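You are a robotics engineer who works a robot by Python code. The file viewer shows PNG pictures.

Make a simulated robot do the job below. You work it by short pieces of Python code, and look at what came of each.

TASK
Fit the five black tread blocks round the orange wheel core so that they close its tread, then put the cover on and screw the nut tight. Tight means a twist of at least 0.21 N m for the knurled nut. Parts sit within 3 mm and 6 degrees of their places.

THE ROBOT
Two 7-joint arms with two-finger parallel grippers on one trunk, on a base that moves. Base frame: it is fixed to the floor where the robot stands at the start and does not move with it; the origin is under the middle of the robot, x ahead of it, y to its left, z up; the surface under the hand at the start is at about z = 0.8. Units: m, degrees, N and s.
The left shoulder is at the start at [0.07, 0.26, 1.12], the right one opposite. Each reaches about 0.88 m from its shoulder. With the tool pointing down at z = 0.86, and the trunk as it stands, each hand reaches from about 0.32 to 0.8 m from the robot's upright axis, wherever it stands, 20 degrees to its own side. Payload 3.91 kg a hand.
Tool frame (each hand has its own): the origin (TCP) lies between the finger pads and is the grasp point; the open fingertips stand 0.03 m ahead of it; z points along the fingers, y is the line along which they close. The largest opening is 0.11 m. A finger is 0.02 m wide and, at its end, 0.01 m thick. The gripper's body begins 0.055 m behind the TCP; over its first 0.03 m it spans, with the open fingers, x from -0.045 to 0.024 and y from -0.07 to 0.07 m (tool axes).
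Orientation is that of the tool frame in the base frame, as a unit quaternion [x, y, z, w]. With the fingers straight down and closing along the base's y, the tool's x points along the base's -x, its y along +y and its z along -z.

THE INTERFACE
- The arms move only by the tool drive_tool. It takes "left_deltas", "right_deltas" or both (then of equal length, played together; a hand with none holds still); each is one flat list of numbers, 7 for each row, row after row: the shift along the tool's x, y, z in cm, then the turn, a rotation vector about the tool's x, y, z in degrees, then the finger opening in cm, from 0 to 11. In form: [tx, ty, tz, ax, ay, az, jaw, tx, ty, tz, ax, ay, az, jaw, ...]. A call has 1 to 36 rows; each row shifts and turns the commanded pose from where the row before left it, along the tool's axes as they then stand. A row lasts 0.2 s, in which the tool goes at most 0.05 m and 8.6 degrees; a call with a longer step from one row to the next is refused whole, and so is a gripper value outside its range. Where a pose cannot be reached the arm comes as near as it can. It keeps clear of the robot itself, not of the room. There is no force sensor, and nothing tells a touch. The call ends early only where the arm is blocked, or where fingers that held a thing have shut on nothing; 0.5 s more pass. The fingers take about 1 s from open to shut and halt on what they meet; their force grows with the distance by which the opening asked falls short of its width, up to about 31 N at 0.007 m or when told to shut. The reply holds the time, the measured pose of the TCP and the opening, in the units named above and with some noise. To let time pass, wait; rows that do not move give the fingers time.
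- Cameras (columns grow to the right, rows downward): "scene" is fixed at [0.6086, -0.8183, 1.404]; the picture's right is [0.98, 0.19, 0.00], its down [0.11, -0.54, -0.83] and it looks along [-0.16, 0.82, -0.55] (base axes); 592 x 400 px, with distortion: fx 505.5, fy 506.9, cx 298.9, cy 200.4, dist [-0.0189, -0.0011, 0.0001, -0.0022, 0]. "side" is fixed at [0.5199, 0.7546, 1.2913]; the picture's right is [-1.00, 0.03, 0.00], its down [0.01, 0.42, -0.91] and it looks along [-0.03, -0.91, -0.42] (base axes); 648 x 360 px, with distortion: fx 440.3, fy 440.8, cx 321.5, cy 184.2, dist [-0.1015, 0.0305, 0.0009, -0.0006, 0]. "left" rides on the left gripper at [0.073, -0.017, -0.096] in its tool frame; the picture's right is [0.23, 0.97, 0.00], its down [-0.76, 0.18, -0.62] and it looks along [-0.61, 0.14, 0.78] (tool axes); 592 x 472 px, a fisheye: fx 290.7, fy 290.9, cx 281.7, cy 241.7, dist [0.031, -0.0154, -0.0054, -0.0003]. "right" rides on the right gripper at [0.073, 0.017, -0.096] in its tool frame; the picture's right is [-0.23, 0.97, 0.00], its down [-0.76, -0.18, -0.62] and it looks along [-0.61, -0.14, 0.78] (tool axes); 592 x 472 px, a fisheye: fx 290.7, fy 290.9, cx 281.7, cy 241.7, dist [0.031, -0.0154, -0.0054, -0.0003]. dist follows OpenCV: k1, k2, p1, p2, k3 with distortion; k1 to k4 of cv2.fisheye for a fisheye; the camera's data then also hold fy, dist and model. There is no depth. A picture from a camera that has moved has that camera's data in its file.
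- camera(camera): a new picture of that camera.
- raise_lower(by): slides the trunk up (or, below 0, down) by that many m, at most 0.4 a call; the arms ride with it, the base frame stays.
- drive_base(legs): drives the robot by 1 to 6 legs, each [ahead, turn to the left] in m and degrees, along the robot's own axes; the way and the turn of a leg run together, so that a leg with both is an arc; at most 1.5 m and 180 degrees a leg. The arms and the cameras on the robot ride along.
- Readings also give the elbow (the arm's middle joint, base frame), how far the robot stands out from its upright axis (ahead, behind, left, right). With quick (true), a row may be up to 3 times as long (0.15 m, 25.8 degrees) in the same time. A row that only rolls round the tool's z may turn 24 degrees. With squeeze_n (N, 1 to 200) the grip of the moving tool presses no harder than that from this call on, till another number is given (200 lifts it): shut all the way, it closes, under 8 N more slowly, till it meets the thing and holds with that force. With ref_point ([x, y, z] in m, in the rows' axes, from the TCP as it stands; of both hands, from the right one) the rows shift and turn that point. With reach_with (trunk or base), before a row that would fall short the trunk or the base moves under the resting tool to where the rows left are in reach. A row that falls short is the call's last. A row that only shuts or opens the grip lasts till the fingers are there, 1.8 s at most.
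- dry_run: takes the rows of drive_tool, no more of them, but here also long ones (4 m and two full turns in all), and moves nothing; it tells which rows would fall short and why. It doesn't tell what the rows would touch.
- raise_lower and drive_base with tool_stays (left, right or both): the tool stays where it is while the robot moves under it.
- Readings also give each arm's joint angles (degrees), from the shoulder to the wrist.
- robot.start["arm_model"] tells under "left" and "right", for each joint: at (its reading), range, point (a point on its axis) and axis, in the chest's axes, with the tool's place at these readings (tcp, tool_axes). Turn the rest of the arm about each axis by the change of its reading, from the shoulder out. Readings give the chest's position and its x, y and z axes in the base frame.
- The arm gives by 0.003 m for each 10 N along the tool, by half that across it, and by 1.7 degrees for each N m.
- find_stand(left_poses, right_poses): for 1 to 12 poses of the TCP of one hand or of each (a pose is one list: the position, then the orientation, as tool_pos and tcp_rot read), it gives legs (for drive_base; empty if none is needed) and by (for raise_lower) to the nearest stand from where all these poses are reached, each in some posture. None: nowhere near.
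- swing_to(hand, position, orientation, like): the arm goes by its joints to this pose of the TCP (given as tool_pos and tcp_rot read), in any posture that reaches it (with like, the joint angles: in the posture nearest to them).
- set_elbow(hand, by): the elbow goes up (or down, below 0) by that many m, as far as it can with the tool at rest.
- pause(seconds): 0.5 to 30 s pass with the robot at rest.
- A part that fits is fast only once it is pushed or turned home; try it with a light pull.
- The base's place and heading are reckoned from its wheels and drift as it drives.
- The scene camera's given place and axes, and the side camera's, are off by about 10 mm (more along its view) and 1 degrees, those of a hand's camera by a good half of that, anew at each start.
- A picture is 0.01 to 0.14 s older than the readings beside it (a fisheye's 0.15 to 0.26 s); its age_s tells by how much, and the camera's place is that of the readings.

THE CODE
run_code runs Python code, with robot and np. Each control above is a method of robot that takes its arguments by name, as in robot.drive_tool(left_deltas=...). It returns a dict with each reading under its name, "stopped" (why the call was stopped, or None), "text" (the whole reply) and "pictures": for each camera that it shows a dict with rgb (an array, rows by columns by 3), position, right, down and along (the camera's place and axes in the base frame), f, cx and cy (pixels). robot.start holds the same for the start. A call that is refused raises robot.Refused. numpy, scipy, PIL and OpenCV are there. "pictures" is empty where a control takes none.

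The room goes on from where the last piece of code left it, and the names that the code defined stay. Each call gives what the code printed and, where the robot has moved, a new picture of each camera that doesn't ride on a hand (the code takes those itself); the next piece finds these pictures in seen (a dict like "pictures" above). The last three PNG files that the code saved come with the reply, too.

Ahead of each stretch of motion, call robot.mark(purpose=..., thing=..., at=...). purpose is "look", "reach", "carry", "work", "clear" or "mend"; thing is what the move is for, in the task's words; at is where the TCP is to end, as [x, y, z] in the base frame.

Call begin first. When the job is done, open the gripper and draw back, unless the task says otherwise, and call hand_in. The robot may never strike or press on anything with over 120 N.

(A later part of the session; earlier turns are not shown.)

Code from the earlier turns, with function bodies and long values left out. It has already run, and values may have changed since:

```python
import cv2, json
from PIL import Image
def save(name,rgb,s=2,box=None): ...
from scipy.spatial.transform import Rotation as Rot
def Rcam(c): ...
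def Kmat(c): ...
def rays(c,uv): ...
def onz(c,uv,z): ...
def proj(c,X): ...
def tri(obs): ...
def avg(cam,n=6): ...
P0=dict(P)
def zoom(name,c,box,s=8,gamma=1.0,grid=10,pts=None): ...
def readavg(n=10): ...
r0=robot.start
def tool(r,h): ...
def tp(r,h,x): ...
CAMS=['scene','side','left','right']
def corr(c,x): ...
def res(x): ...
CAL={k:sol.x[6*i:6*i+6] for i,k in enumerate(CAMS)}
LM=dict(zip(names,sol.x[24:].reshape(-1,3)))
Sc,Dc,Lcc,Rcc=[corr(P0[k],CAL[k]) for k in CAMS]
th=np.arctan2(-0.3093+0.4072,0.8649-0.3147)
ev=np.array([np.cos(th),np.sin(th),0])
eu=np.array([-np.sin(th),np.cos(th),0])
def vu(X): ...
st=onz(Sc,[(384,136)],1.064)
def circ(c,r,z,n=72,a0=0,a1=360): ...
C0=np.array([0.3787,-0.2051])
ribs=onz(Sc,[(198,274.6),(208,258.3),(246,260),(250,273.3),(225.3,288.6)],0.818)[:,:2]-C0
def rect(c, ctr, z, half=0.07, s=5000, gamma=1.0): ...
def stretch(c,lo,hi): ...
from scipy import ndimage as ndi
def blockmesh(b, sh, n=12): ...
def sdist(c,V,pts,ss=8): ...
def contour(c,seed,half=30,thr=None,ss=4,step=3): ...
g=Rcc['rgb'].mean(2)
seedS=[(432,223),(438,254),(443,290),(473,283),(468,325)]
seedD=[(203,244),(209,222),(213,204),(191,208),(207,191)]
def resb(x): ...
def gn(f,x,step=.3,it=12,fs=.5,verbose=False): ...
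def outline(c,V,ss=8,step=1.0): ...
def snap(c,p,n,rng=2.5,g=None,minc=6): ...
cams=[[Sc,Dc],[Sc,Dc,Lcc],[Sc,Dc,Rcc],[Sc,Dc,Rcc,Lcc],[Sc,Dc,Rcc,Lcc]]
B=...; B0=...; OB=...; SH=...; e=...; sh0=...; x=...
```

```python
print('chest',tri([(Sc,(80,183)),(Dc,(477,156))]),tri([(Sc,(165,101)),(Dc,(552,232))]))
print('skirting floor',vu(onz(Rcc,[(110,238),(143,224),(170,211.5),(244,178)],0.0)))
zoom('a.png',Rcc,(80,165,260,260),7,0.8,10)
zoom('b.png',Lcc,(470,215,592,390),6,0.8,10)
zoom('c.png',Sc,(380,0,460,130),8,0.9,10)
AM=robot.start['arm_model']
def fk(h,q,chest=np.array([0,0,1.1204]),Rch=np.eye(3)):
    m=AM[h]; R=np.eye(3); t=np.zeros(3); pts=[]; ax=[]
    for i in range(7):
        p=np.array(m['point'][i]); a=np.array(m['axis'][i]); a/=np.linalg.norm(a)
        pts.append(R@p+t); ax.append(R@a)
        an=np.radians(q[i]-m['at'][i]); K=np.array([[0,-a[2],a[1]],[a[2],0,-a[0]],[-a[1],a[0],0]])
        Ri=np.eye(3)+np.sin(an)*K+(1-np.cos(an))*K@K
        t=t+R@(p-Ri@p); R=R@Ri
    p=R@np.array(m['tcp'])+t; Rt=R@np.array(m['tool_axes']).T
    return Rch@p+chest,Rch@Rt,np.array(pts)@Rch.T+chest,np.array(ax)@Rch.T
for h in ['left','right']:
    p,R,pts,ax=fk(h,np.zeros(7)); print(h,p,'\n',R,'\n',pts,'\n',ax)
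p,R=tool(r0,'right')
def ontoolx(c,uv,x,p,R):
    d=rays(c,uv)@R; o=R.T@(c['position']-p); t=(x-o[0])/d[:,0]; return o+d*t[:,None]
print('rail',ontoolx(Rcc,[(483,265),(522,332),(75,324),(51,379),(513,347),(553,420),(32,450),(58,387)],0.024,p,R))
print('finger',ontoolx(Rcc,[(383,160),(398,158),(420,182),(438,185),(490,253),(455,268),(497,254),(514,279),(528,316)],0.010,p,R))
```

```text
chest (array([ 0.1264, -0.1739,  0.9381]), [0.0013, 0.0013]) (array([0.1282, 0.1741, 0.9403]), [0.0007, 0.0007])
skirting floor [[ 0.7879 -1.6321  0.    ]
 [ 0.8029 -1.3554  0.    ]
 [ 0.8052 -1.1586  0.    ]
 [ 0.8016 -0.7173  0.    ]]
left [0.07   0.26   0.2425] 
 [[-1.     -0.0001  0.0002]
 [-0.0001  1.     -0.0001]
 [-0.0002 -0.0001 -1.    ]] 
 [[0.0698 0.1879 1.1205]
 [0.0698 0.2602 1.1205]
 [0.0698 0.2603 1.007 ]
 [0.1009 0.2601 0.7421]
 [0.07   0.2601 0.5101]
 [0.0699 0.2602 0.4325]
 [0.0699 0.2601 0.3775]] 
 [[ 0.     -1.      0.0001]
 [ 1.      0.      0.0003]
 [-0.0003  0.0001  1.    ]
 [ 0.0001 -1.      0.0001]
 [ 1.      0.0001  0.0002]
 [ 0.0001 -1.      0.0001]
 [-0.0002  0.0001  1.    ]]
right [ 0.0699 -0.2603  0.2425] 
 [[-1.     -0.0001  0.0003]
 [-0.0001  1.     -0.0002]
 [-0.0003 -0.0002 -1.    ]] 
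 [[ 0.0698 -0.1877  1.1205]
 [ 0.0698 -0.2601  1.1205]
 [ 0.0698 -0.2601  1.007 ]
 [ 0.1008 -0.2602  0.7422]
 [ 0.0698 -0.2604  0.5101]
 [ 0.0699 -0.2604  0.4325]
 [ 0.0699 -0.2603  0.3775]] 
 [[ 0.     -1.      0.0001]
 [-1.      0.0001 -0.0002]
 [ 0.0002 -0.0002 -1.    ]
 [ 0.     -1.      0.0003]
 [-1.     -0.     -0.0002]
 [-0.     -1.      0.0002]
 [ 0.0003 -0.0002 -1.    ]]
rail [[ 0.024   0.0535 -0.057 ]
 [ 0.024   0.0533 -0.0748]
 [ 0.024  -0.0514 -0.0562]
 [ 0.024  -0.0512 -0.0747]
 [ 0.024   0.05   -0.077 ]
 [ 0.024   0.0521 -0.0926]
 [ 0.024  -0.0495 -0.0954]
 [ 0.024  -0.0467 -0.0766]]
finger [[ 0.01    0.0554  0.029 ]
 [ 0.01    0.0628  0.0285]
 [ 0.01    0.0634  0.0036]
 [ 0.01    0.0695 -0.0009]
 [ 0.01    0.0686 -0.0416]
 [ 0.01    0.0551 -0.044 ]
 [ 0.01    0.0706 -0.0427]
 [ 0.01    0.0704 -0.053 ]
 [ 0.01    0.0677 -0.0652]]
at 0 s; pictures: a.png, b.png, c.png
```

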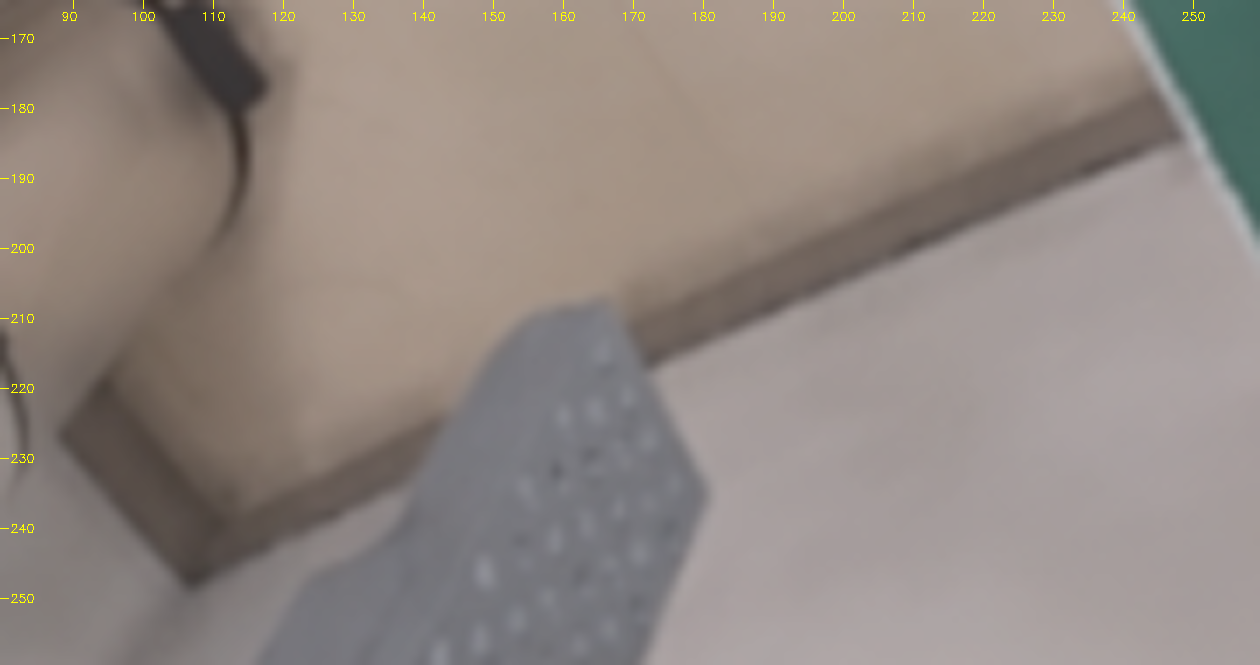

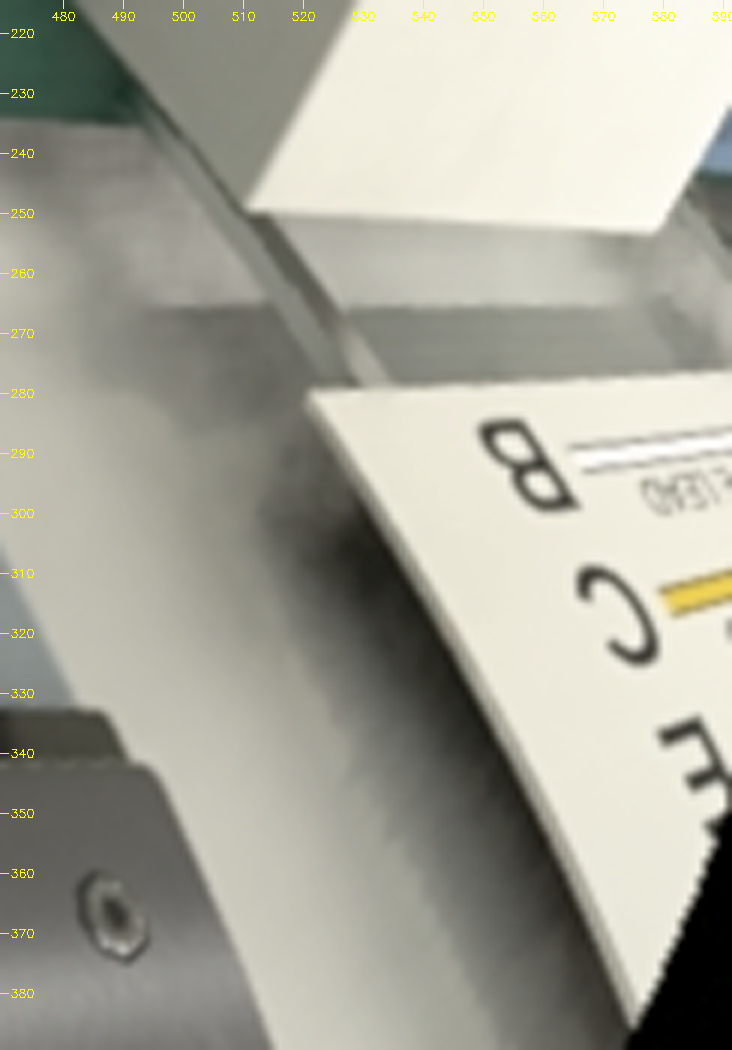

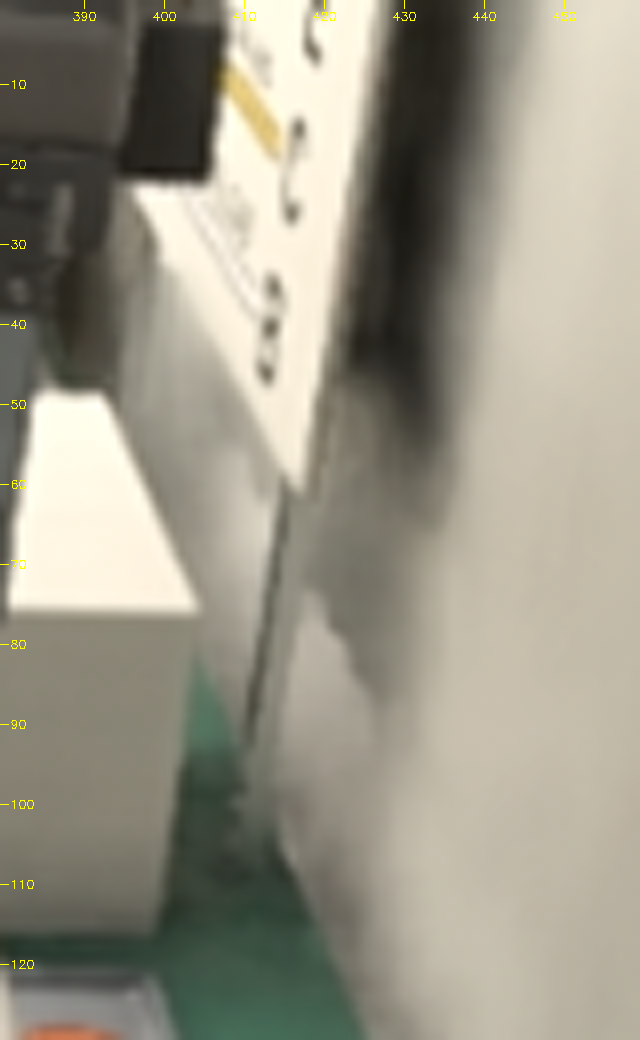

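```python
d=rays(Dc,[(206.3,172)])[0]; t=(-1.645-Dc['position']@eu)/(d@eu); print('room corner',vu(Dc['position']+d*t))
R0=np.diag([-1.,1,-1])
def Rz(a): return Rot.from_euler('z',a,degrees=True).as_matrix()
def Rt(psi,lean=0,toward=0):
    # lean: the wrist leans by that many degrees toward the base direction `toward`
    a=np.radians(toward); return Rot.from_rotvec(np.radians(lean)*np.array([-np.sin(a),np.cos(a),0])).as_matrix()@Rz(psi)@R0
def delta(p0,Ra,p1,Rb,w): return list(Ra.T@(np.array(p1)-p0)*100)+list(np.degrees(Rot.from_matrix(Ra.T@Rb).as_rotvec()))+[w*100]
p,R=tool(r0,'right')
print(robot.dry_run(right_deltas=delta(p,R,[.70,-.25,.9],Rt(28),.05)))
print(robot.dry_run(right_deltas=delta(p,R,[.7945,-.1545,.85],Rt(100),.05)))
print(robot.dry_run(right_deltas=delta(p,R,[.41,-.22,.85],Rt(-123),.05)))
def pose(p,R): return list(map(float,p))+list(map(float,Rot.from_matrix(R).as_quat()))
MID=np.array([99,176.2,-112,27.5,-33]); CC=np.array([0.3787,-0.2056])
psis=[39.5,-36,68,100,28]
RP=[pose([*B[i,:2],.845],Rt(psis[i])) for i in range(5)]+[pose([*(CC+.041*np.array([np.cos(np.radians(MID[i])),np.sin(np.radians(MID[i]))])),.85],Rt(psis[i]+MID[i]-B[i,2])) for i in range(5)]
print(robot.find_stand(right_poses=RP,left_poses=[pose([.721,.2,.835],Rt(0)),pose([*CC,.88],Rt(0))]))
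zoom('a.png',Dc,(170,0,330,200),5,1,10)
zoom('b.png',Dc,(400,0,648,240),4,.7,20)
```

```text
room corner [[ 0.8027 -1.645   0.3511]]
{'stopped': None, 'text': 'every row is in reach', 'every row is in reach': '', 'pictures': {}}
{'stopped': None, 'text': 'right hand would fall short: row 1 (row 1: joint 3 at its end (1 is at the shoulder); short by 0.116 m and 25.0 degrees; no clear posture reaches the last pose from here; it does with the base 0.1 m ahead and 0.0 to the left; with reach_with the robot looks for a place from which the rows are in reach)', 'right hand would fall short': 'row 1 (row 1: joint 3 at its end (1 is at the shoulder); short by 0.116 m and 25.0 degrees; no clear posture reaches the last pose from here; it does with the base 0.1 m ahead and 0.0 to the left; with reach_with the robot looks for a place from which the rows are in reach)', 'pictures': {}}
{'stopped': None, 'text': 'right hand would fall short: row 1 (row 1: joint 5, 7 at its end (1 is at the shoulder); short by 0.261 m and 112.0 degrees; another posture of the arm reaches the last pose; with reach_with the robot looks for a place from which the rows are in reach)', 'right hand would fall short': 'row 1 (row 1: joint 5, 7 at its end (1 is at the shoulder); short by 0.261 m and 112.0 degrees; another posture of the arm reaches the last pose; with reach_with the robot looks for a place from which the rows are in reach)', 'pictures': {}}
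{'stopped': None, 'text': 'legs: None\nby: None', 'legs': None, 'by': None, 'pictures': {}}
at 0 s; pictures: scene, side, a.png, b.png
```

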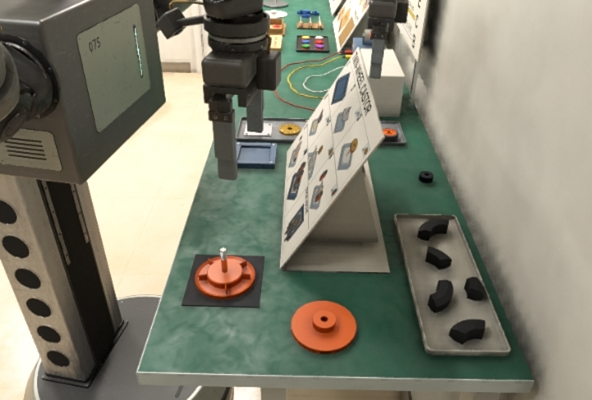

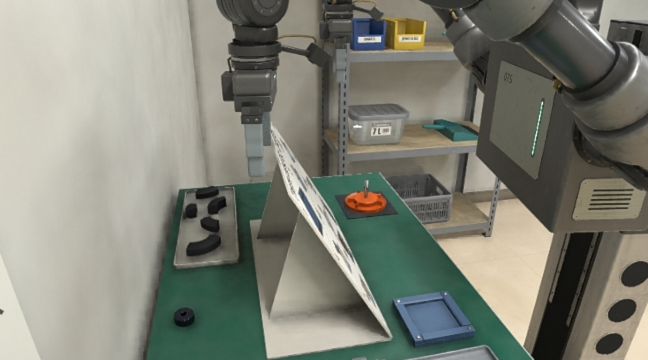

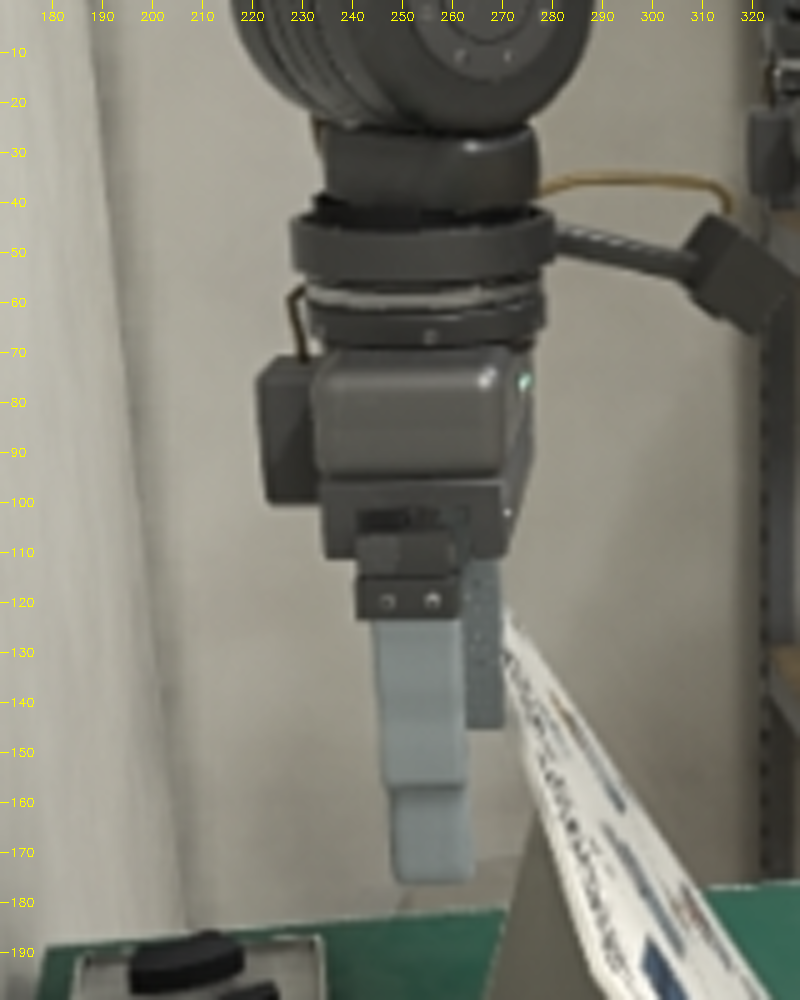

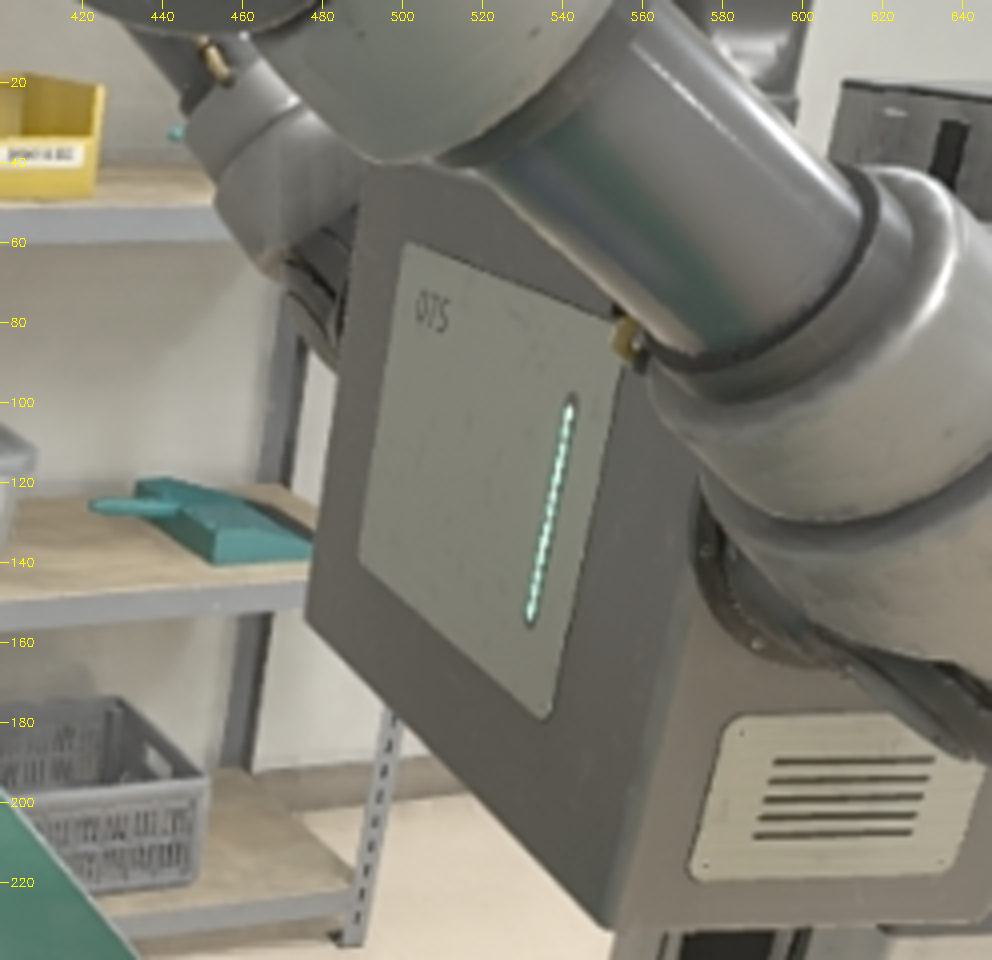

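```python
def Rx_(a): c,s=np.cos(a),np.sin(a); return np.array([[1,0,0],[0,c,-s],[0,s,c]])
def Ry_(a): c,s=np.cos(a),np.sin(a); return np.array([[c,0,s],[0,1,0],[-s,0,c]])
def Rz_(a): c,s=np.cos(a),np.sin(a); return np.array([[c,-s,0],[s,c,0],[0,0,1]])
LIM=np.array(AM['right']['range'])
G6=np.radians(np.linspace(-115,115,461))
def ikall(h,p,R,chest,hd=0,j7s=np.arange(-180,180,4.)):
    sg=1 if h=='left' else -1; Rb=Rz(hd)
    p=Rb.T@(np.array(p)-chest); R=Rb.T@R
    Sh=np.array([.0698,sg*.2602,0]); W=p-.19*R[:,2]; Rtot=R@R0; out=[]
    for j7 in j7s:
        R6=Rtot@Rz_(sg*np.radians(j7)).T; w=R6.T@(Sh-W)
        c,s=np.cos(-G6),np.sin(-G6)
        sx=c*w[0]+s*w[2]; sz=-s*w[0]+c*w[2]-.0776
        for br in (1,-1):
            f=(sx-.031)**2+(br*np.hypot(w[1],sz)-.232)**2-.37967**2
            for i in np.nonzero(f[:-1]*f[1:]<0)[0]:
                j6=G6[i]+(G6[1]-G6[0])*f[i]/(f[i]-f[i+1]); v=Ry_(-j6)@w-[0,0,.0776]
                a5=np.arctan2(br*v[1],br*v[2])
                if abs(a5)>np.radians(84): continue
                v2=Rx_(a5)@v-[.031,0,.232]
                j4=np.arctan2(v2[0],v2[2])-np.arctan2(-.031,.3784)
                if not 2<np.degrees(j4)<144: continue
                R3=R6@Ry_(-j6).T@Rx_(a5).T@Ry_(-j4).T
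                e=np.degrees([np.arctan2(R3[0,2],R3[2,2]),np.arcsin(-R3[1,2]),np.arctan2(R3[1,0],R3[1,1])])
                for ee in (e,np.array([e[0]+180,180-e[1],e[2]+180])):
                    q=np.array([-ee[0],sg*ee[1],sg*ee[2],np.degrees(j4),sg*np.degrees(a5),np.degrees(j6),j7]); q[:3]=(q[:3]+180)%360-180
                    if (q[:6]>=LIM[:6,0]).all() and (q[:6]<=LIM[:6,1]).all(): out.append(q)
    return out
def dstand(X):
    Y=vu(X); a=np.array([.428,.807]); b=np.array([.582,1.064]); t=np.clip(((Y[:,[0,2]]-a)@(b-a))/((b-a)@(b-a)),0,1)
    d=np.linalg.norm(Y[:,[0,2]]-a-t[:,None]*(b-a),axis=1); du=np.maximum(0,np.maximum(-.243-Y[:,1],Y[:,1]-.177))
    return np.hypot(d,du)
WALL=.805
def handpts(h,w=.04):
    sg=-1 if h=='left' else 1; L=[]
    for x in(-.024,.024):
        for y in(-.054,0,.054):
            for z in(-.056,-.11): L.append((x,y,z,0))
    for y in(-.03,.03):
        for z in(-.068,-.105): L.append((-.047,y,z,0))
    for s in(-1,1):
        for z in(.025,-.01,-.04): L.append((0,s*(w/2+.006),z,.011))
    L+=[(0,0,-.135,.036),(.083,sg*.019,-.11,.024),(.055,sg*.013,-.14,.015)]
    return np.array(L)
def spheres(h,q,chest,hd=0,w=.04):
    p,R,pts,ax=fk(h,q,np.array(chest),Rz(hd)); L=[]
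    for a,b,r in((1,3,.058),(3,4,.05),(4,5,.048)):
        for t in np.linspace(0,1,9 if a<4 else 4): L.append([*(pts[a]*(1-t)+pts[b]*t),r])
    H=handpts(h,w); return np.vstack([L,np.c_[H[:,:3]@R.T+p,H[:,3]]]),pts
def clear(h,q,chest,hd=0,w=.04):
    s,pts=spheres(h,q,chest,hd,w); return (dstand(s[:,:3])-s[:,3]).min(),(WALL-vu(s[:,:3])[:,0]-s[:,3]).min()
def swivel(h,q,chest,hd=0):
    p,R,pts,ax=fk(h,q,np.array(chest),Rz(hd)); n=pts[5]-pts[1]; n/=np.linalg.norm(n)
    up=np.array([0,0,1.])-n*n[2]; up/=np.linalg.norm(up); out=np.cross(n,up)*(1 if h=='right' else -1)
    e=pts[3]-pts[1]; return np.degrees(np.arctan2(e@out,e@up))
def show(h,p,R,chest,hd=0,every=1):
    L=[(swivel(h,q,chest,hd),q) for q in ikall(h,p,R,np.array(chest),hd)]; L.sort(key=lambda a:a[0]); last=-999
    for i,(s,q) in enumerate(L):
        if s-last>=every or i==len(L)-1:
            last=s; print('   sw %4.0f'%s,np.round(q).astype(int),'clear %.3f %.3f'%clear(h,q,chest,hd),'elbow',fk(h,q,np.array(chest),Rz(hd))[2][3].round(2))
def slot(i,r=.0412): return CC+r*np.array([np.cos(np.radians(MID[i])),np.sin(np.radians(MID[i]))])
show('right',*tool(r0,'right'),[0,0,1.1204],0,20)
for ch in ([.15,0,1.2],[.17,0,1.32]):
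    print('chest',ch)
    for n,h,p,R in [('B0','right',[*B[0,:2],.845],Rt(39.5)),('B1','right',[*B[1,:2],.845],Rt(-36)),('B3','right',[*B[3,:2],.845],Rt(100,8,190)),('S1','right',[*slot(1),.852],Rt(86)),('S0','right',[*slot(0),.852],Rt(9)),('S4','right',[*slot(4),.852],Rt(-123)),('nut','left',[.721,.2,.835],Rt(0)),('nutS','left',[*CC,.88],Rt(0))]:
        print(' ',n); show(h,p,R,ch,0,25)
```

```text
sw  -29 [ 159  -20  144  114   46   49 -172] clear 0.191 0.365 elbow [ 0.22 -0.15  1.45]
   sw   43 [ 154   31 -134  113  -67   46  160] clear 0.191 0.365 elbow [ 0.24 -0.43  1.41]
chest [0.15, 0, 1.2]
  B0
   sw -180 [  38  -18  -21   72    0 -114  -12] clear -0.044 0.033 elbow [ 0.46 -0.13  0.94]
   sw   21 [ 102  -16 -146   69  -36   30  144] clear 0.048 0.033 elbow [ 0.58 -0.14  1.25]
   sw   47 [  90   -8 -115   59  -69   13  120] clear 0.046 0.033 elbow [ 0.59 -0.18  1.19]
   sw  174 [  41  -15  -34   70   30 -115  -32] clear -0.047 0.033 elbow [ 0.48 -0.15  0.95]
   sw  179 [  39  -17  -24   72    6 -114  -16] clear -0.044 0.033 elbow [ 0.47 -0.14  0.94]
  B1
   sw   25 [ 103   -4 -144   77  -37   24 -148] clear 0.051 0.040 elbow [ 0.59 -0.22  1.26]
   sw   53 [  90    5 -112   69  -69    8 -168] clear 0.050 0.040 elbow [ 0.6  -0.26  1.19]
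   sw   69 [  82    6  -94   64  -82   -5 -176] clear 0.044 0.040 elbow [ 0.6  -0.27  1.15]
  B3
   sw -180 [  39   -7   -7   76   -2 -107  -88] clear -0.000 0.004 elbow [ 0.48 -0.21  0.93]
   sw   29 [ 101    5 -142   72  -39   17   64] clear 0.073 0.004 elbow [ 0.6  -0.28  1.25]
   sw   56 [  88   13 -109   65  -66    1   44] clear 0.084 0.004 elbow [ 0.59 -0.31  1.18]
   sw  171 [  49   -2  -37   61   76 -114 -144] clear -0.004 0.004 elbow [ 0.52 -0.23  0.97]
   sw  179 [  39   -6  -10   76    4 -107  -92] clear -0.000 0.004 elbow [ 0.48 -0.21  0.93]
  S1
  S0
  S4
  nut
   sw   33 [ 102   13 -140   87  -43   14  164] clear 0.093 0.008 elbow [0.59 0.33 1.26]
   sw   64 [  85   22 -103   80  -75   -2  148] clear 0.074 0.008 elbow [0.58 0.38 1.16]
  nutS
chest [0.17, 0, 1.32]
  B0
   sw -180 [ 32 -16 -24  62   1 -97 -12] clear -0.050 0.033 elbow [ 0.45 -0.14  1.03]
   sw   27 [  85  -16 -144   57  -40   21  136] clear 0.060 0.033 elbow [ 0.59 -0.14  1.26]
   sw   54 [  73  -11 -109   44  -67   -1  108] clear 0.057 0.033 elbow [ 0.59 -0.16  1.2 ]
   sw   81 [ 63 -10 -74  35 -78 -31  88] clear 0.029 0.020 elbow [ 0.57 -0.17  1.16]
   sw  115 [ 54 -11 -42  34 -78 -62  72] clear -0.009 0.025 elbow [ 0.55 -0.17  1.12]
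   sw  140 [ 48 -12 -25  39 -74 -79  60] clear -0.035 0.033 elbow [ 0.53 -0.17  1.09]
   sw  167 [ 39 -15 -14  51 -55 -93  36] clear -0.050 0.033 elbow [ 0.49 -0.15  1.05]
   sw  180 [ 32 -16 -23  62  -4 -97  -8] clear -0.049 0.033 elbow [ 0.45 -0.15  1.03]
  B1
   sw -180 [  28  -10  -17   71   -1 -101   56] clear -0.045 0.040 elbow [ 0.44 -0.19  1.01]
   sw   28 [  88   -5 -145   67  -37   16 -152] clear 0.063 0.040 elbow [ 0.61 -0.21  1.28]
   sw   58 [  75    3 -110   59  -65   -2 -176] clear 0.063 0.040 elbow [ 0.6  -0.25  1.21]
   sw   84 [ 64   4 -79  51 -79 -26 168] clear 0.048 0.028 elbow [ 0.58 -0.26  1.16]
   sw  161 [ 41  -9  -4  49 -83 -94 128] clear -0.003 0.040 elbow [ 0.51 -0.2   1.06]
   sw  180 [  29   -9  -18   71    5 -101   52] clear -0.045 0.040 elbow [ 0.44 -0.19  1.01]
  B3
   sw -180 [ 32  -6 -10  67   3 -91 -92] clear -0.002 0.004 elbow [ 0.46 -0.22  1.02]
   sw -153 [  39  -15   -5   53   65  -80 -152] clear -0.049 0.004 elbow [ 0.49 -0.16  1.06]
   sw -127 [  45  -23   17   48   74  -62 -172] clear -0.027 0.004 elbow [ 0.51 -0.12  1.09]
   sw   27 [  87    2 -147   64  -32   12   64] clear 0.082 0.004 elbow [ 0.62 -0.26  1.28]
   sw   54 [  76   10 -113   57  -56   -3   40] clear 0.093 0.004 elbow [ 0.6  -0.3   1.22]
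   sw   83 [ 64  12 -78  50 -70 -26  20] clear 0.094 0.004 elbow [ 0.58 -0.31  1.16]
   sw  110 [ 54   9 -48  47 -74 -49   4] clear 0.086 0.004 elbow [ 0.56 -0.3   1.12]
   sw  136 [ 47   5 -25  49 -72 -69 -12] clear 0.074 0.004 elbow [ 0.53 -0.28  1.08]
   sw  161 [ 39  -1  -7  56 -57 -84 -36] clear 0.052 0.004 elbow [ 0.5  -0.25  1.05]
   sw  180 [ 32  -6  -9  67  -1 -91 -88] clear 0.002 0.004 elbow [ 0.46 -0.22  1.02]
  S1
   sw -179 [ -32   16  -24  140   -1 -105  -56] clear 0.099 0.450 elbow [ 0.07 -0.35  0.99]
   sw -152 [ -38   -6   -2  140  -25 -104  -64] clear 0.099 0.450 elbow [ 0.03 -0.22  1.  ]
   sw   41 [  65    3 -142  142  -77  -56  148] clear 0.095 0.229 elbow [ 0.57 -0.26  1.14]
   sw   95 [  42   32 -140  142   77  -97  -32] clear 0.099 0.387 elbow [ 0.44 -0.44  1.06]
   sw  127 [  11   42  -94  141   48 -102  -40] clear 0.099 0.450 elbow [ 0.3  -0.49  1.02]
   sw  155 [ 163  146  127  140   23 -104  -48] clear 0.099 0.450 elbow [ 0.16 -0.45  1.  ]
   sw  168 [ -26   26  -37  140   11 -105  -52] clear 0.099 0.450 elbow [ 0.11 -0.41  1.  ]
  S0
   sw -158 [ -29   -3  -12  136  -25 -109   24] clear 0.081 0.419 elbow [ 0.08 -0.24  0.98]
   sw  135 [  14   34  -89  136   50 -109   32] clear 0.081 0.419 elbow [ 0.32 -0.45  1.  ]
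   sw  170 [ -16   22  -44  136   12 -110   28] clear 0.081 0.419 elbow [ 0.16 -0.38  0.97]
  S4
   sw -160 [ -24  -13    9  135  -24 -111  132] clear 0.048 0.343 elbow [ 0.12 -0.18  0.97]
   sw  146 [ -10   30  -45  135   40 -110  136] clear 0.048 0.343 elbow [ 0.2  -0.43  0.98]
  nut
   sw -180 [  23   -3   -6   80   -1 -103    8] clear -0.045 0.008 elbow [0.41 0.24 0.98]
   sw   29 [  89    9 -146   78  -34    9  164] clear 0.104 0.008 elbow [0.62 0.3  1.29]
   sw   59 [  75   19 -111   72  -61   -6  144] clear 0.100 0.003 elbow [0.59 0.36 1.22]
   sw   90 [ 58  20 -72  65 -82 -29 128] clear 0.052 -0.018 elbow [0.56 0.36 1.14]
   sw  172 [  33    1  -34   65   82 -109  -52] clear -0.050 0.008 elbow [0.47 0.25 1.02]
   sw  179 [  23   -2   -8   80    5 -103    4] clear -0.045 0.008 elbow [0.42 0.24 0.98]
  nutS
at 0 s; pictures: none, as the robot has not moved
```

```python
zoom('a.png',Sc,(150,370,350,400),7,0.8,10)
zoom('b.png',Sc,(340,370,545,400),7,0.8,10)
zoom('c.png',Dc,(400,200,648,360),5,0.8,20)
for uv in [(261,393),(287,393)]:
    d=rays(Sc,[uv])[0]
    print(uv,[vu(Sc['position']+d*((u-Sc['position']@eu)/(d@eu)))[0].round(3).tolist() for u in (-.42,-.38,-.3,-.2,-.1,0,.1,.2)])
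print('base top',[onz(Sc,[(88,386),(127,321),(42,378),(35,375),(145,294),(200,386)],z).round(3).tolist() for z in (.25,.3)])
def stand(d,a,z):
    a_=np.radians(a); return ([d*np.sin(a_)/a_,d*(1-np.cos(a_))/a_,z] if a else [d,0,z]),a
def show(h,p,R,chest,hd=0,every=1):
    L=[(swivel(h,q,chest,hd),q) for q in ikall(h,p,R,np.array(chest),hd,np.arange(-180,180,1.))]; L.sort(key=lambda a:a[0]); last=-999
    for i,(s,q) in enumerate(L):
        if s-last>=every or i==len(L)-1 or L[i+1][0]-s>12:
            last=s; print('   sw %4.0f'%s,np.round(q).astype(int),'clear %.3f %.3f'%clear(h,q,chest,hd),'elbow',fk(h,q,np.array(chest),Rz(hd))[2][3].round(2))
KP=[('B0','right',[*B[0,:2],.845],Rt(39.5)),('B1','right',[*B[1,:2],.845],Rt(-36)),('B3','right',[*B[3,:2],.845],Rt(100,8,190)),('cov','right',[.558,-.275,.85],Rt(0)),('mid','right',[.62,-.27,.92],Rt(0)),('S1','right',[*slot(1),.852],Rt(86)),('S1up','right',[*slot(1),.92],Rt(86)),('S0','right',[*slot(0),.852],Rt(9)),('S4','right',[*slot(4),.852],Rt(-123)),('nut','left',[.721,.2,.835],Rt(0)),('nutS','left',[*CC,.88],Rt(0))]
for ch,hd in (stand(.18,10,1.42),):
    print('chest',ch,hd)
    for n,h,p,R in KP:
        print(' ',n); show(h,p,R,ch,hd,25)
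```

```text
sw   30 [  76    7 -146   66  -32    7 -154] clear 0.076 0.040 elbow [ 0.65 -0.19  1.3 ]
   sw   55 [  66   15 -115   61  -52   -6 -175] clear 0.082 0.039 elbow [ 0.64 -0.24  1.26]
   sw   81 [ 54  17 -83  56 -65 -25 167] clear 0.070 0.029 elbow [ 0.61 -0.26  1.21]
   sw  107 [ 44  15 -54  53 -72 -45 151] clear 0.049 0.032 elbow [ 0.57 -0.26  1.16]
   sw  133 [ 35  10 -28  53 -71 -65 134] clear 0.024 0.040 elbow [ 0.54 -0.24  1.13]
   sw  158 [ 27   4  -9  59 -58 -81 110] clear -0.004 0.040 elbow [ 0.49 -0.22  1.1 ]
   sw  180 [ 19  -3  -7  69   0 -89  54] clear -0.047 0.040 elbow [ 0.44 -0.18  1.07]
  B3
   sw -180 [ 22   0   2  64   0 -79 -92] clear -0.006 0.004 elbow [ 0.46 -0.2   1.08]
   sw -154 [  28   -9   11   58   43  -72 -139] clear -0.038 0.004 elbow [ 0.48 -0.14  1.1 ]
   sw -129 [  36  -16   31   53   57  -58 -165] clear -0.008 0.004 elbow [ 0.51 -0.1   1.14]
   sw -102 [ 45 -20  57  52  59 -41 175] clear 0.029 0.004 elbow [ 0.54 -0.08  1.17]
   sw  -76 [ 56 -22  87  54  55 -23 156] clear 0.064 0.004 elbow [ 0.57 -0.07  1.22]
   sw  -51 [ 67 -19 118  58  43  -7 136] clear 0.087 0.004 elbow [ 0.6  -0.08  1.26]
   sw  -29 [ 75 -12 146  62  27   3 116] clear 0.093 0.004 elbow [ 0.63 -0.11  1.3 ]
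   sw   27 [  76   15 -147   62  -25    3   62] clear 0.097 0.004 elbow [ 0.65 -0.24  1.3 ]
   sw   53 [  66   22 -114   58  -44   -8   39] clear 0.105 0.004 elbow [ 0.63 -0.29  1.26]
   sw   79 [ 54  25 -82  54 -55 -24  19] clear 0.106 0.004 elbow [ 0.6  -0.3   1.21]
   sw  105 [ 43  22 -52  52 -59 -42   0] clear 0.096 0.004 elbow [ 0.57 -0.3   1.17]
   sw  131 [ 34  17 -26  53 -56 -59 -20] clear 0.077 0.004 elbow [ 0.53 -0.29  1.13]
   sw  156 [ 27  10  -7  59 -41 -72 -47] clear 0.047 0.004 elbow [ 0.5  -0.25  1.1 ]
   sw  180 [ 22   1   2  64  -1 -79 -91] clear -0.005 0.004 elbow [ 0.46 -0.2   1.08]
  cov
   sw -180 [-10  -4  20 106  -2 -95  -9] clear 0.068 0.252 elbow [ 0.25 -0.22  1.04]
   sw -159 [   5  -13   55  100  -83 -102   37] clear 0.068 0.252 elbow [ 0.33 -0.16  1.05]
   sw  -68 [  59  -22  117  103   57  -36 -157] clear 0.049 0.196 elbow [ 0.57 -0.06  1.22]
   sw  -42 [  73  -10  145  105   36  -29 -169] clear 0.068 0.146 elbow [ 0.63 -0.12  1.29]
   sw  -40 [  74   -9  147  105   34  -29 -170] clear 0.068 0.144 elbow [ 0.64 -0.13  1.29]
   sw   30 [  73   41 -145  106  -26  -27  155] clear 0.068 0.221 elbow [ 0.61 -0.41  1.31]
   sw   55 [  53   52 -108  104  -46  -32  143] clear 0.068 0.226 elbow [ 0.54 -0.47  1.26]
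   sw   83 [ 22  51 -59 102 -67 -41 131] clear 0.068 0.227 elbow [ 0.45 -0.48  1.19]
   sw  104 [  8  41 -30 100 -83 -50 123] clear 0.068 0.230 elbow [ 0.4  -0.45  1.13]
   sw  159 [  -5   13  -14  100   83 -102  -57] clear 0.043 0.252 elbow [ 0.3  -0.31  1.05]
   sw  180 [-10  -4  20 106   0 -95 -10] clear 0.068 0.252 elbow [ 0.25 -0.22  1.04]
  mid
   sw -180 [  -1    0   18  109   -1 -108   -7] clear 0.075 0.190 elbow [ 0.32 -0.23  1.04]
   sw -155 [  12  -15   50  107  -58 -113   16] clear 0.075 0.190 elbow [ 0.38 -0.14  1.06]
   sw -149 [  16  -17   58  105  -69 -115   20] clear 0.075 0.190 elbow [ 0.4  -0.12  1.07]
   sw  -67 [  69  -23  112  106   66  -27 -161] clear 0.075 0.157 elbow [ 0.6  -0.05  1.28]
   sw  -42 [  84  -12  139  108   42  -20 -170] clear 0.075 0.129 elbow [ 0.65 -0.11  1.36]
   sw  -34 [  87   -7  147  108   35  -18 -173] clear 0.075 0.123 elbow [ 0.66 -0.13  1.38]
   sw   33 [  87   41 -146  108  -33  -18  159] clear 0.075 0.171 elbow [ 0.62 -0.41  1.38]
   sw   60 [  64   53 -105  106  -59  -24  149] clear 0.075 0.168 elbow [ 0.56 -0.47  1.3 ]
   sw   87 [ 35  50 -57 103 -83 -34 141] clear 0.075 0.163 elbow [ 0.5  -0.47  1.21]
   sw  149 [   3   23  -21  105   67 -114  -34] clear 0.056 0.190 elbow [ 0.36 -0.36  1.07]
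   sw  175 [  -2    3   11  109   11 -109  -12] clear 0.075 0.190 elbow [ 0.32 -0.25  1.04]
   sw  179 [  -1    0   16  109    2 -108   -8] clear 0.075 0.190 elbow [ 0.32 -0.24  1.04]
  S1
   sw -180 [-43  14 -15 124   2 -79 -58] clear 0.099 0.450 elbow [ 0.08 -0.35  1.13]
   sw -154 [ -39   -5  -15  123   72  -77 -139] clear 0.099 0.450 elbow [ 0.08 -0.23  1.11]
   sw -130 [ -36  -22    3  123   70  -73 -161] clear 0.099 0.450 elbow [ 0.09 -0.12  1.12]
   sw   54 [  52   25 -147  124  -32  -65   95] clear 0.099 0.237 elbow [ 0.58 -0.32  1.18]
   sw   80 [  35   40 -117  124  -47  -67   80] clear 0.099 0.332 elbow [ 0.5  -0.42  1.16]
   sw  105 [ 10  45 -80 123 -60 -70  65] clear 0.099 0.401 elbow [ 0.39 -0.46  1.14]
   sw  131 [-14  39 -44 123 -70 -73  48] clear 0.099 0.416 elbow [ 0.28 -0.46  1.12]
   sw  156 [-30  26 -18 123 -71 -77  24] clear 0.099 0.445 elbow [ 0.18 -0.41  1.11]
   sw  180 [-43  14 -14 124   1 -79 -57] clear 0.099 0.450 elbow [ 0.08 -0.35  1.13]
  S1up
   sw -178 [-46  13 -12 137  -2 -90 -57] clear 0.127 0.450 elbow [ 0.06 -0.35  1.14]
   sw -152 [-47  -9   9 137 -22 -89 -67] clear 0.127 0.450 elbow [ 0.03 -0.22  1.14]
   sw -136 [-44 -22  22 138 -34 -89 -73] clear 0.127 0.450 elbow [ 0.05 -0.14  1.15]
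   sw   85 [  34   39 -144  138   74  -85  -21] clear 0.127 0.346 elbow [ 0.48 -0.42  1.15]
   sw  111 [   9   49 -104  138   53  -87  -30] clear 0.127 0.450 elbow [ 0.37 -0.48  1.15]
   sw  138 [-23  44 -59 138  33 -89 -40] clear 0.127 0.450 elbow [ 0.24 -0.49  1.15]
   sw  164 [-41  27 -28 137  12 -90 -50] clear 0.127 0.450 elbow [ 0.12 -0.42  1.14]
   sw  179 [-46  15 -14 137   0 -90 -56] clear 0.127 0.450 elbow [ 0.07 -0.36  1.14]
  S0
   sw -180 [-34  17 -23 122   0 -85  30] clear 0.081 0.419 elbow [ 0.13 -0.36  1.1 ]
   sw -158 [-30  -3  10 120 -83 -88  74] clear 0.081 0.419 elbow [ 0.13 -0.24  1.08]
   sw   56 [  57   17 -145  122  -43  -58 -174] clear 0.081 0.203 elbow [ 0.6  -0.27  1.2 ]
   sw   83 [  41   31 -116  121  -63  -61  175] clear 0.081 0.286 elbow [ 0.53 -0.36  1.16]
   sw  111 [ 18  36 -79 120 -84 -66 165] clear 0.081 0.349 elbow [ 0.43 -0.4   1.11]
   sw  157 [-14  27 -65 120  84 -88 -15] clear 0.081 0.419 elbow [ 0.25 -0.38  1.08]
   sw  180 [-34  17 -24 122   1 -85  29] clear 0.081 0.419 elbow [ 0.13 -0.36  1.1 ]
  S4
   sw -180 [-34  -6   9 121  -2 -87 124] clear 0.048 0.343 elbow [ 0.11 -0.23  1.09]
   sw -154 [-18 -22  47 118 -82 -90 164] clear 0.048 0.344 elbow [ 0.18 -0.13  1.07]
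   sw   32 [  61   33 -147  121  -25  -53  -70] clear 0.048 0.226 elbow [ 0.6  -0.37  1.24]
   sw   59 [  41   47 -111  120  -46  -55  -81] clear 0.048 0.327 elbow [ 0.51 -0.45  1.2 ]
   sw   85 [ 11  48 -66 119 -67 -59 -91] clear 0.048 0.340 elbow [ 0.4  -0.48  1.15]
   sw  106 [ -7  40 -37 118 -83 -64 -98] clear 0.048 0.343 elbow [ 0.32 -0.45  1.12]
   sw  154 [-24  15 -29 118  83 -91  82] clear 0.048 0.343 elbow [ 0.18 -0.33  1.07]
   sw  179 [-34  -5   6 121   4 -87 121] clear 0.048 0.343 elbow [ 0.11 -0.23  1.09]
   sw  180 [-34  -5   8 121   0 -87 123] clear 0.048 0.343 elbow [ 0.11 -0.23  1.09]
  nut
   sw -180 [ 31 -10 -16  47   0 -79   9] clear -0.036 0.008 elbow [0.43 0.25 1.12]
   sw -154 [ 33 -17  -8  40  35 -72 -27] clear -0.027 0.008 elbow [0.44 0.21 1.14]
   sw -128 [ 38 -22   5  31  48 -62 -45] clear -0.002 0.008 elbow [0.46 0.19 1.16]
   sw -122 [ 39 -23   9  30  50 -59 -48] clear 0.004 0.008 elbow [0.47 0.19 1.17]
   sw  -53 [  57  -17 -119    2  -57   14  112] clear 0.058 0.008 elbow [0.51 0.2  1.22]
   sw  -24 [ 54 -22  56  12  59 -21 -73] clear 0.062 0.008 elbow [0.52 0.22 1.22]
   sw    2 [ 55 -20  60   6  58 -17 -72] clear 0.068 0.008 elbow [0.52 0.23 1.23]
   sw   27 [ 56  -9 -77  12 -59 -22  91] clear 0.070 0.004 elbow [0.52 0.25 1.22]
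   sw   57 [ 54  -6 -66  17 -58 -33  86] clear 0.063 0.006 elbow [0.52 0.27 1.21]
   sw   83 [ 51  -5 -56  21 -56 -42  80] clear 0.050 0.008 elbow [0.51 0.28 1.2 ]
   sw  109 [ 47  -4 -44  27 -53 -53  72] clear 0.032 0.008 elbow [0.5  0.29 1.18]
   sw  134 [ 42  -4 -32  33 -46 -64  60] clear 0.007 0.008 elbow [0.48 0.29 1.16]
   sw  160 [ 35  -6 -21  42 -29 -75  39] clear -0.025 0.008 elbow [0.45 0.28 1.13]
   sw  180 [ 31 -10 -17  47  -1 -79  10] clear -0.036 0.008 elbow [0.43 0.25 1.12]
  nutS
at 0 s; pictures: a.png, b.png, c.png
```

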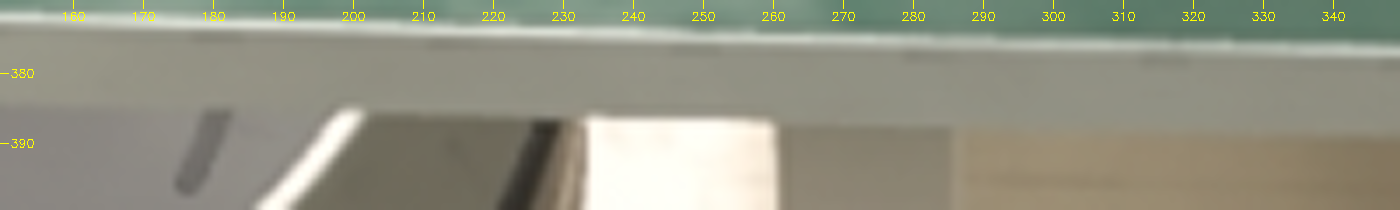

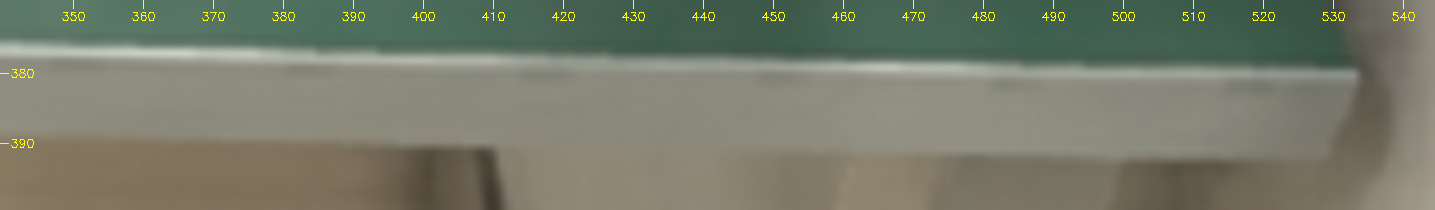

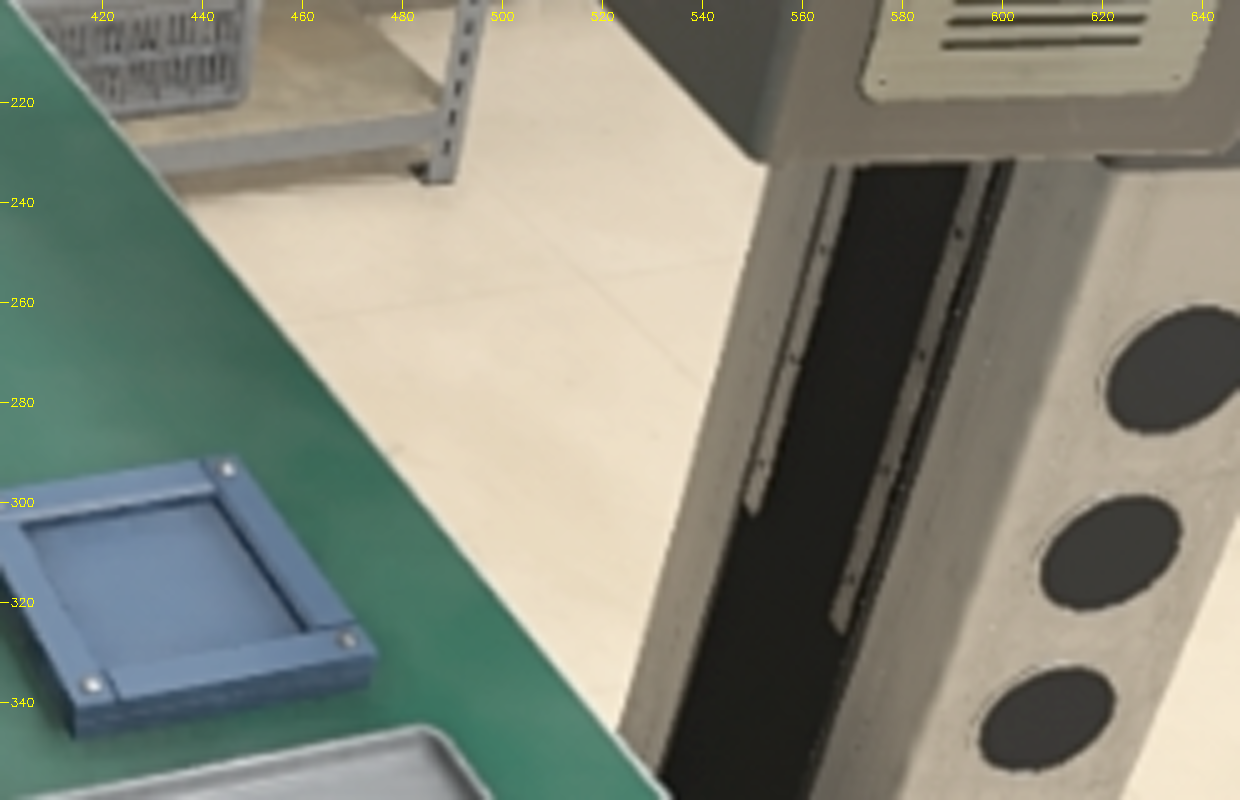

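```python
import time
def Rv(ax,a):
    c,s=np.cos(a),np.sin(a); o=np.zeros(a.shape+(3,3)); i,j={0:(1,2),1:(2,0),2:(0,1)}[ax]
    o[...,ax,ax]=1; o[...,i,i]=c; o[...,j,j]=c; o[...,i,j]=-s; o[...,j,i]=s; return o
def iku(h,p,R,chest,hd=0,j5s=np.arange(-84,20.1,4.)):
    # elbow up/out family, by j5; returns joints for the j5 values that work
    sg=1 if h=='left' else -1; Rb=Rz_(np.radians(hd))
    p=Rb.T@(np.array(p)-chest); R=Rb.T@R
    Sh=np.array([.0698,sg*.2602,0]); W=p-.19*R[:,2]; Rtot=R@R0; w=Rtot.T@(Sh-W); Dd=np.linalg.norm(w)
    a5=sg*np.radians(j5s); n=len(a5)
    Wf=np.c_[np.zeros(n),.0776*np.sin(a5),-.0776*np.cos(a5)]; e=np.array([.031,0,.232])-Wf
    Le=np.hypot(e[:,0],e[:,2]); ca=(Dd**2-e[:,1]**2-Le**2-.37967**2)/(2*Le*.37967); ok=np.abs(ca)<1
    an=np.arctan2(e[:,0],e[:,2])+np.arccos(np.clip(ca,-1,1)); j4=an-np.arctan2(-.031,.3784)
    s=e+.37967*np.c_[np.sin(an),np.zeros(n),np.cos(an)]; s5=np.einsum('nji,nj->ni',Rv(0,a5),s)
    L=np.hypot(s5[:,0],s5[:,2]); ok&=np.abs(w[2])<L; out=[]
    for br in(1,-1):
        j6=br*np.arccos(np.clip(w[2]/L,-1,1))-np.arctan2(s5[:,0],s5[:,2])
        s6=np.einsum('nji,nj->ni',Rv(1,-j6),s5); a7=np.arctan2(s6[:,1],s6[:,0])-np.arctan2(w[1],w[0])
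        R3=Rtot@Rv(2,-a7)@Rv(1,j6)@Rv(0,-a5)@Rv(1,j4)
        q=np.degrees(np.c_[-np.arctan2(R3[:,0,2],R3[:,2,2]),sg*np.arcsin(-R3[:,1,2]),sg*np.arctan2(R3[:,1,0],R3[:,1,1]),j4,sg*a5,j6,sg*a7]); q=(q+180)%360-180
        out.append(q[ok])
    q=np.vstack(out); m=np.minimum(q[:,:6]-LIM[:6,0],LIM[:6,1]-q[:,:6]).min(1); k=(q[:,5]>-85)&(q[:,2]<0)
    return q[k],m[k]
q,m=iku('right',*tool(r0,'right'),np.array([0,0,1.1204])); print(q[m>-1][:2])
KR=[([*B[0,:2],.845],Rt(39.5)),([*B[0,:2],.90],Rt(39.5)),([*B[3,:2],.845],Rt(100,8,190)),([*B[4,:2],.845],Rt(28)),([.558,-.275,.84],Rt(0)),([.58,-.27,.91],Rt(0)),([*CC,.915],Rt(0))]+[([*slot(i),z],Rt(0)) for i in range(5) for z in(.89,)]
def score(KR,ch,hd,h='right'):
    o=[]
    for p,R in KR:
        q,m=iku(h,p,R,np.array(ch),hd); o.append(m.max() if len(m) else -99)
    return np.array(o)
t=time.time(); out=[]
for x in(.08,.12,.16,.2,.24):
  for y in(-.04,0,.04,.08,.12,.16):
    for hd in(-10,0,10,20,30,40):
      for z in(1.25,1.3,1.35,1.4,1.43):
        s=score(KR,[x,y,z],hd); out.append((s.min(),x,y,hd,z,s,score([([.721,.2,.835],Rt(0))],[x,y,z],hd)[0]))
out.sort(key=lambda a:-a[0]); print(time.time()-t)
for o in out[:25]: print(round(o[0]),o[1:5],o[5].round().astype(int),round(o[6]))
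print()
for o in [o for o in out if o[2]<=.04 and o[3]<=20][:10]: print(round(o[0]),o[1:5],o[5].round().astype(int),round(o[6]))
```

```text
[[ 143.8063   36.0224 -116.1571  111.0277  -84.       41.922   156.9639]
 [ 146.397    35.0117 -120.6014  111.4426  -80.       42.9819  157.5784]]
2.5534398555755615
20 (0.08, 0.16, 30, 1.43) [36 32 42 23 60 50 20 21 23 28 26 29] 35
19 (0.12, 0.16, 30, 1.43) [37 33 48 42 54 44 19 20 22 27 23 27] 32
18 (0.12, 0.16, 20, 1.43) [35 32 44 30 52 44 18 20 20 25 24 27] 26
17 (0.08, 0.12, 30, 1.43) [36 32 44 31 55 46 17 20 20 24 24 26] 30
17 (0.16, 0.12, 0, 1.43) [23 26 31 20 38 32 17 20 19 22 25 26] -99
17 (0.16, 0.16, 10, 1.43) [32 28 40 30 44 36 17 19 19 24 23 26] 16
16 (0.08, -0.04, 20, 1.43) [20 26 32 23 40 32 16 22 18 19 25 24] -99
16 (0.16, 0.16, 20, 1.43) [36 32 44 40 51 41 16 18 19 23 22 24] 29
16 (0.2, 0.16, 0, 1.43) [31 28 39 33 40 33 16 18 19 23 22 25] 6
16 (0.16, 0.08, 0, 1.43) [18 20 29 29 36 32 16 20 18 20 24 24] -99
16 (0.24, 0.16, -10, 1.43) [24 25 36 33 37 32 16 19 18 22 23 25] -3
16 (0.12, 0.08, 10, 1.43) [28 28 34 20 40 32 16 20 18 21 24 25] -99
16 (0.12, 0, 10, 1.43) [16 21 30 29 36 32 16 21 18 19 25 24] -99
15 (0.12, 0.12, 20, 1.43) [32 31 41 36 48 40 15 18 18 22 22 24] 20
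15 (0.08, 0.08, 40, 1.43) [39 35 48 47 50 40 15 17 18 22 21 23] 36
15 (0.08, 0.04, 20, 1.43) [31 28 33 18 44 36 15 20 17 20 24 24] -99
15 (0.12, 0.12, 30, 1.43) [36 32 47 44 50 40 15 17 19 22 21 23] 32
15 (0.08, 0, 20, 1.43) [27 28 33 23 40 33 15 21 17 19 24 23] -99
15 (0.12, 0.04, 10, 1.43) [22 26 33 25 39 32 15 20 17 20 24 24] -99
15 (0.08, 0.08, 30, 1.43) [36 32 44 36 52 43 15 18 17 21 22 24] 24
15 (0.16, 0.16, 30, 1.43) [38 33 49 48 49 25 18 19 15 22 21 25] 32
15 (0.2, 0.16, 20, 1.43) [36 32 44 41 47 36 15 17 19 23 19 22] 32
14 (0.2, 0.16, 10, 1.43) [32 28 40 36 48 39 14 17 18 21 20 23] 20
14 (0.2, 0.12, -10, 1.43) [14 16 24 23 36 30 17 21 19 22 25 26] -99
14 (0.16, 0.12, 30, 1.43) [36 32 48 44 45 35 14 16 18 22 18 21] 32

16 (0.08, -0.04, 20, 1.43) [20 26 32 23 40 32 16 22 18 19 25 24] -99
16 (0.12, 0, 10, 1.43) [16 21 30 29 36 32 16 21 18 19 25 24] -99
15 (0.08, 0.04, 20, 1.43) [31 28 33 18 44 36 15 20 17 20 24 24] -99
15 (0.08, 0, 20, 1.43) [27 28 33 23 40 33 15 21 17 19 24 23] -99
15 (0.12, 0.04, 10, 1.43) [22 26 33 25 39 32 15 20 17 20 24 24] -99
13 (0.12, -0.04, 20, 1.43) [26 28 40 36 40 32 13 20 16 16 21 20] -99
13 (0.16, 0.04, 0, 1.43) [13 16 26 29 36 29 16 20 18 20 24 24] -99
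12 (0.16, 0, 10, 1.43) [22 24 36 36 36 32 12 18 16 16 21 20] -99
12 (0.2, 0.04, 0, 1.43) [18 20 34 34 36 29 12 17 15 17 21 20] -99
12 (0.12, 0.04, 20, 1.43) [32 28 40 36 44 36 12 17 15 18 20 20] -99
at 0 s; pictures: none, as the robot has not moved
```

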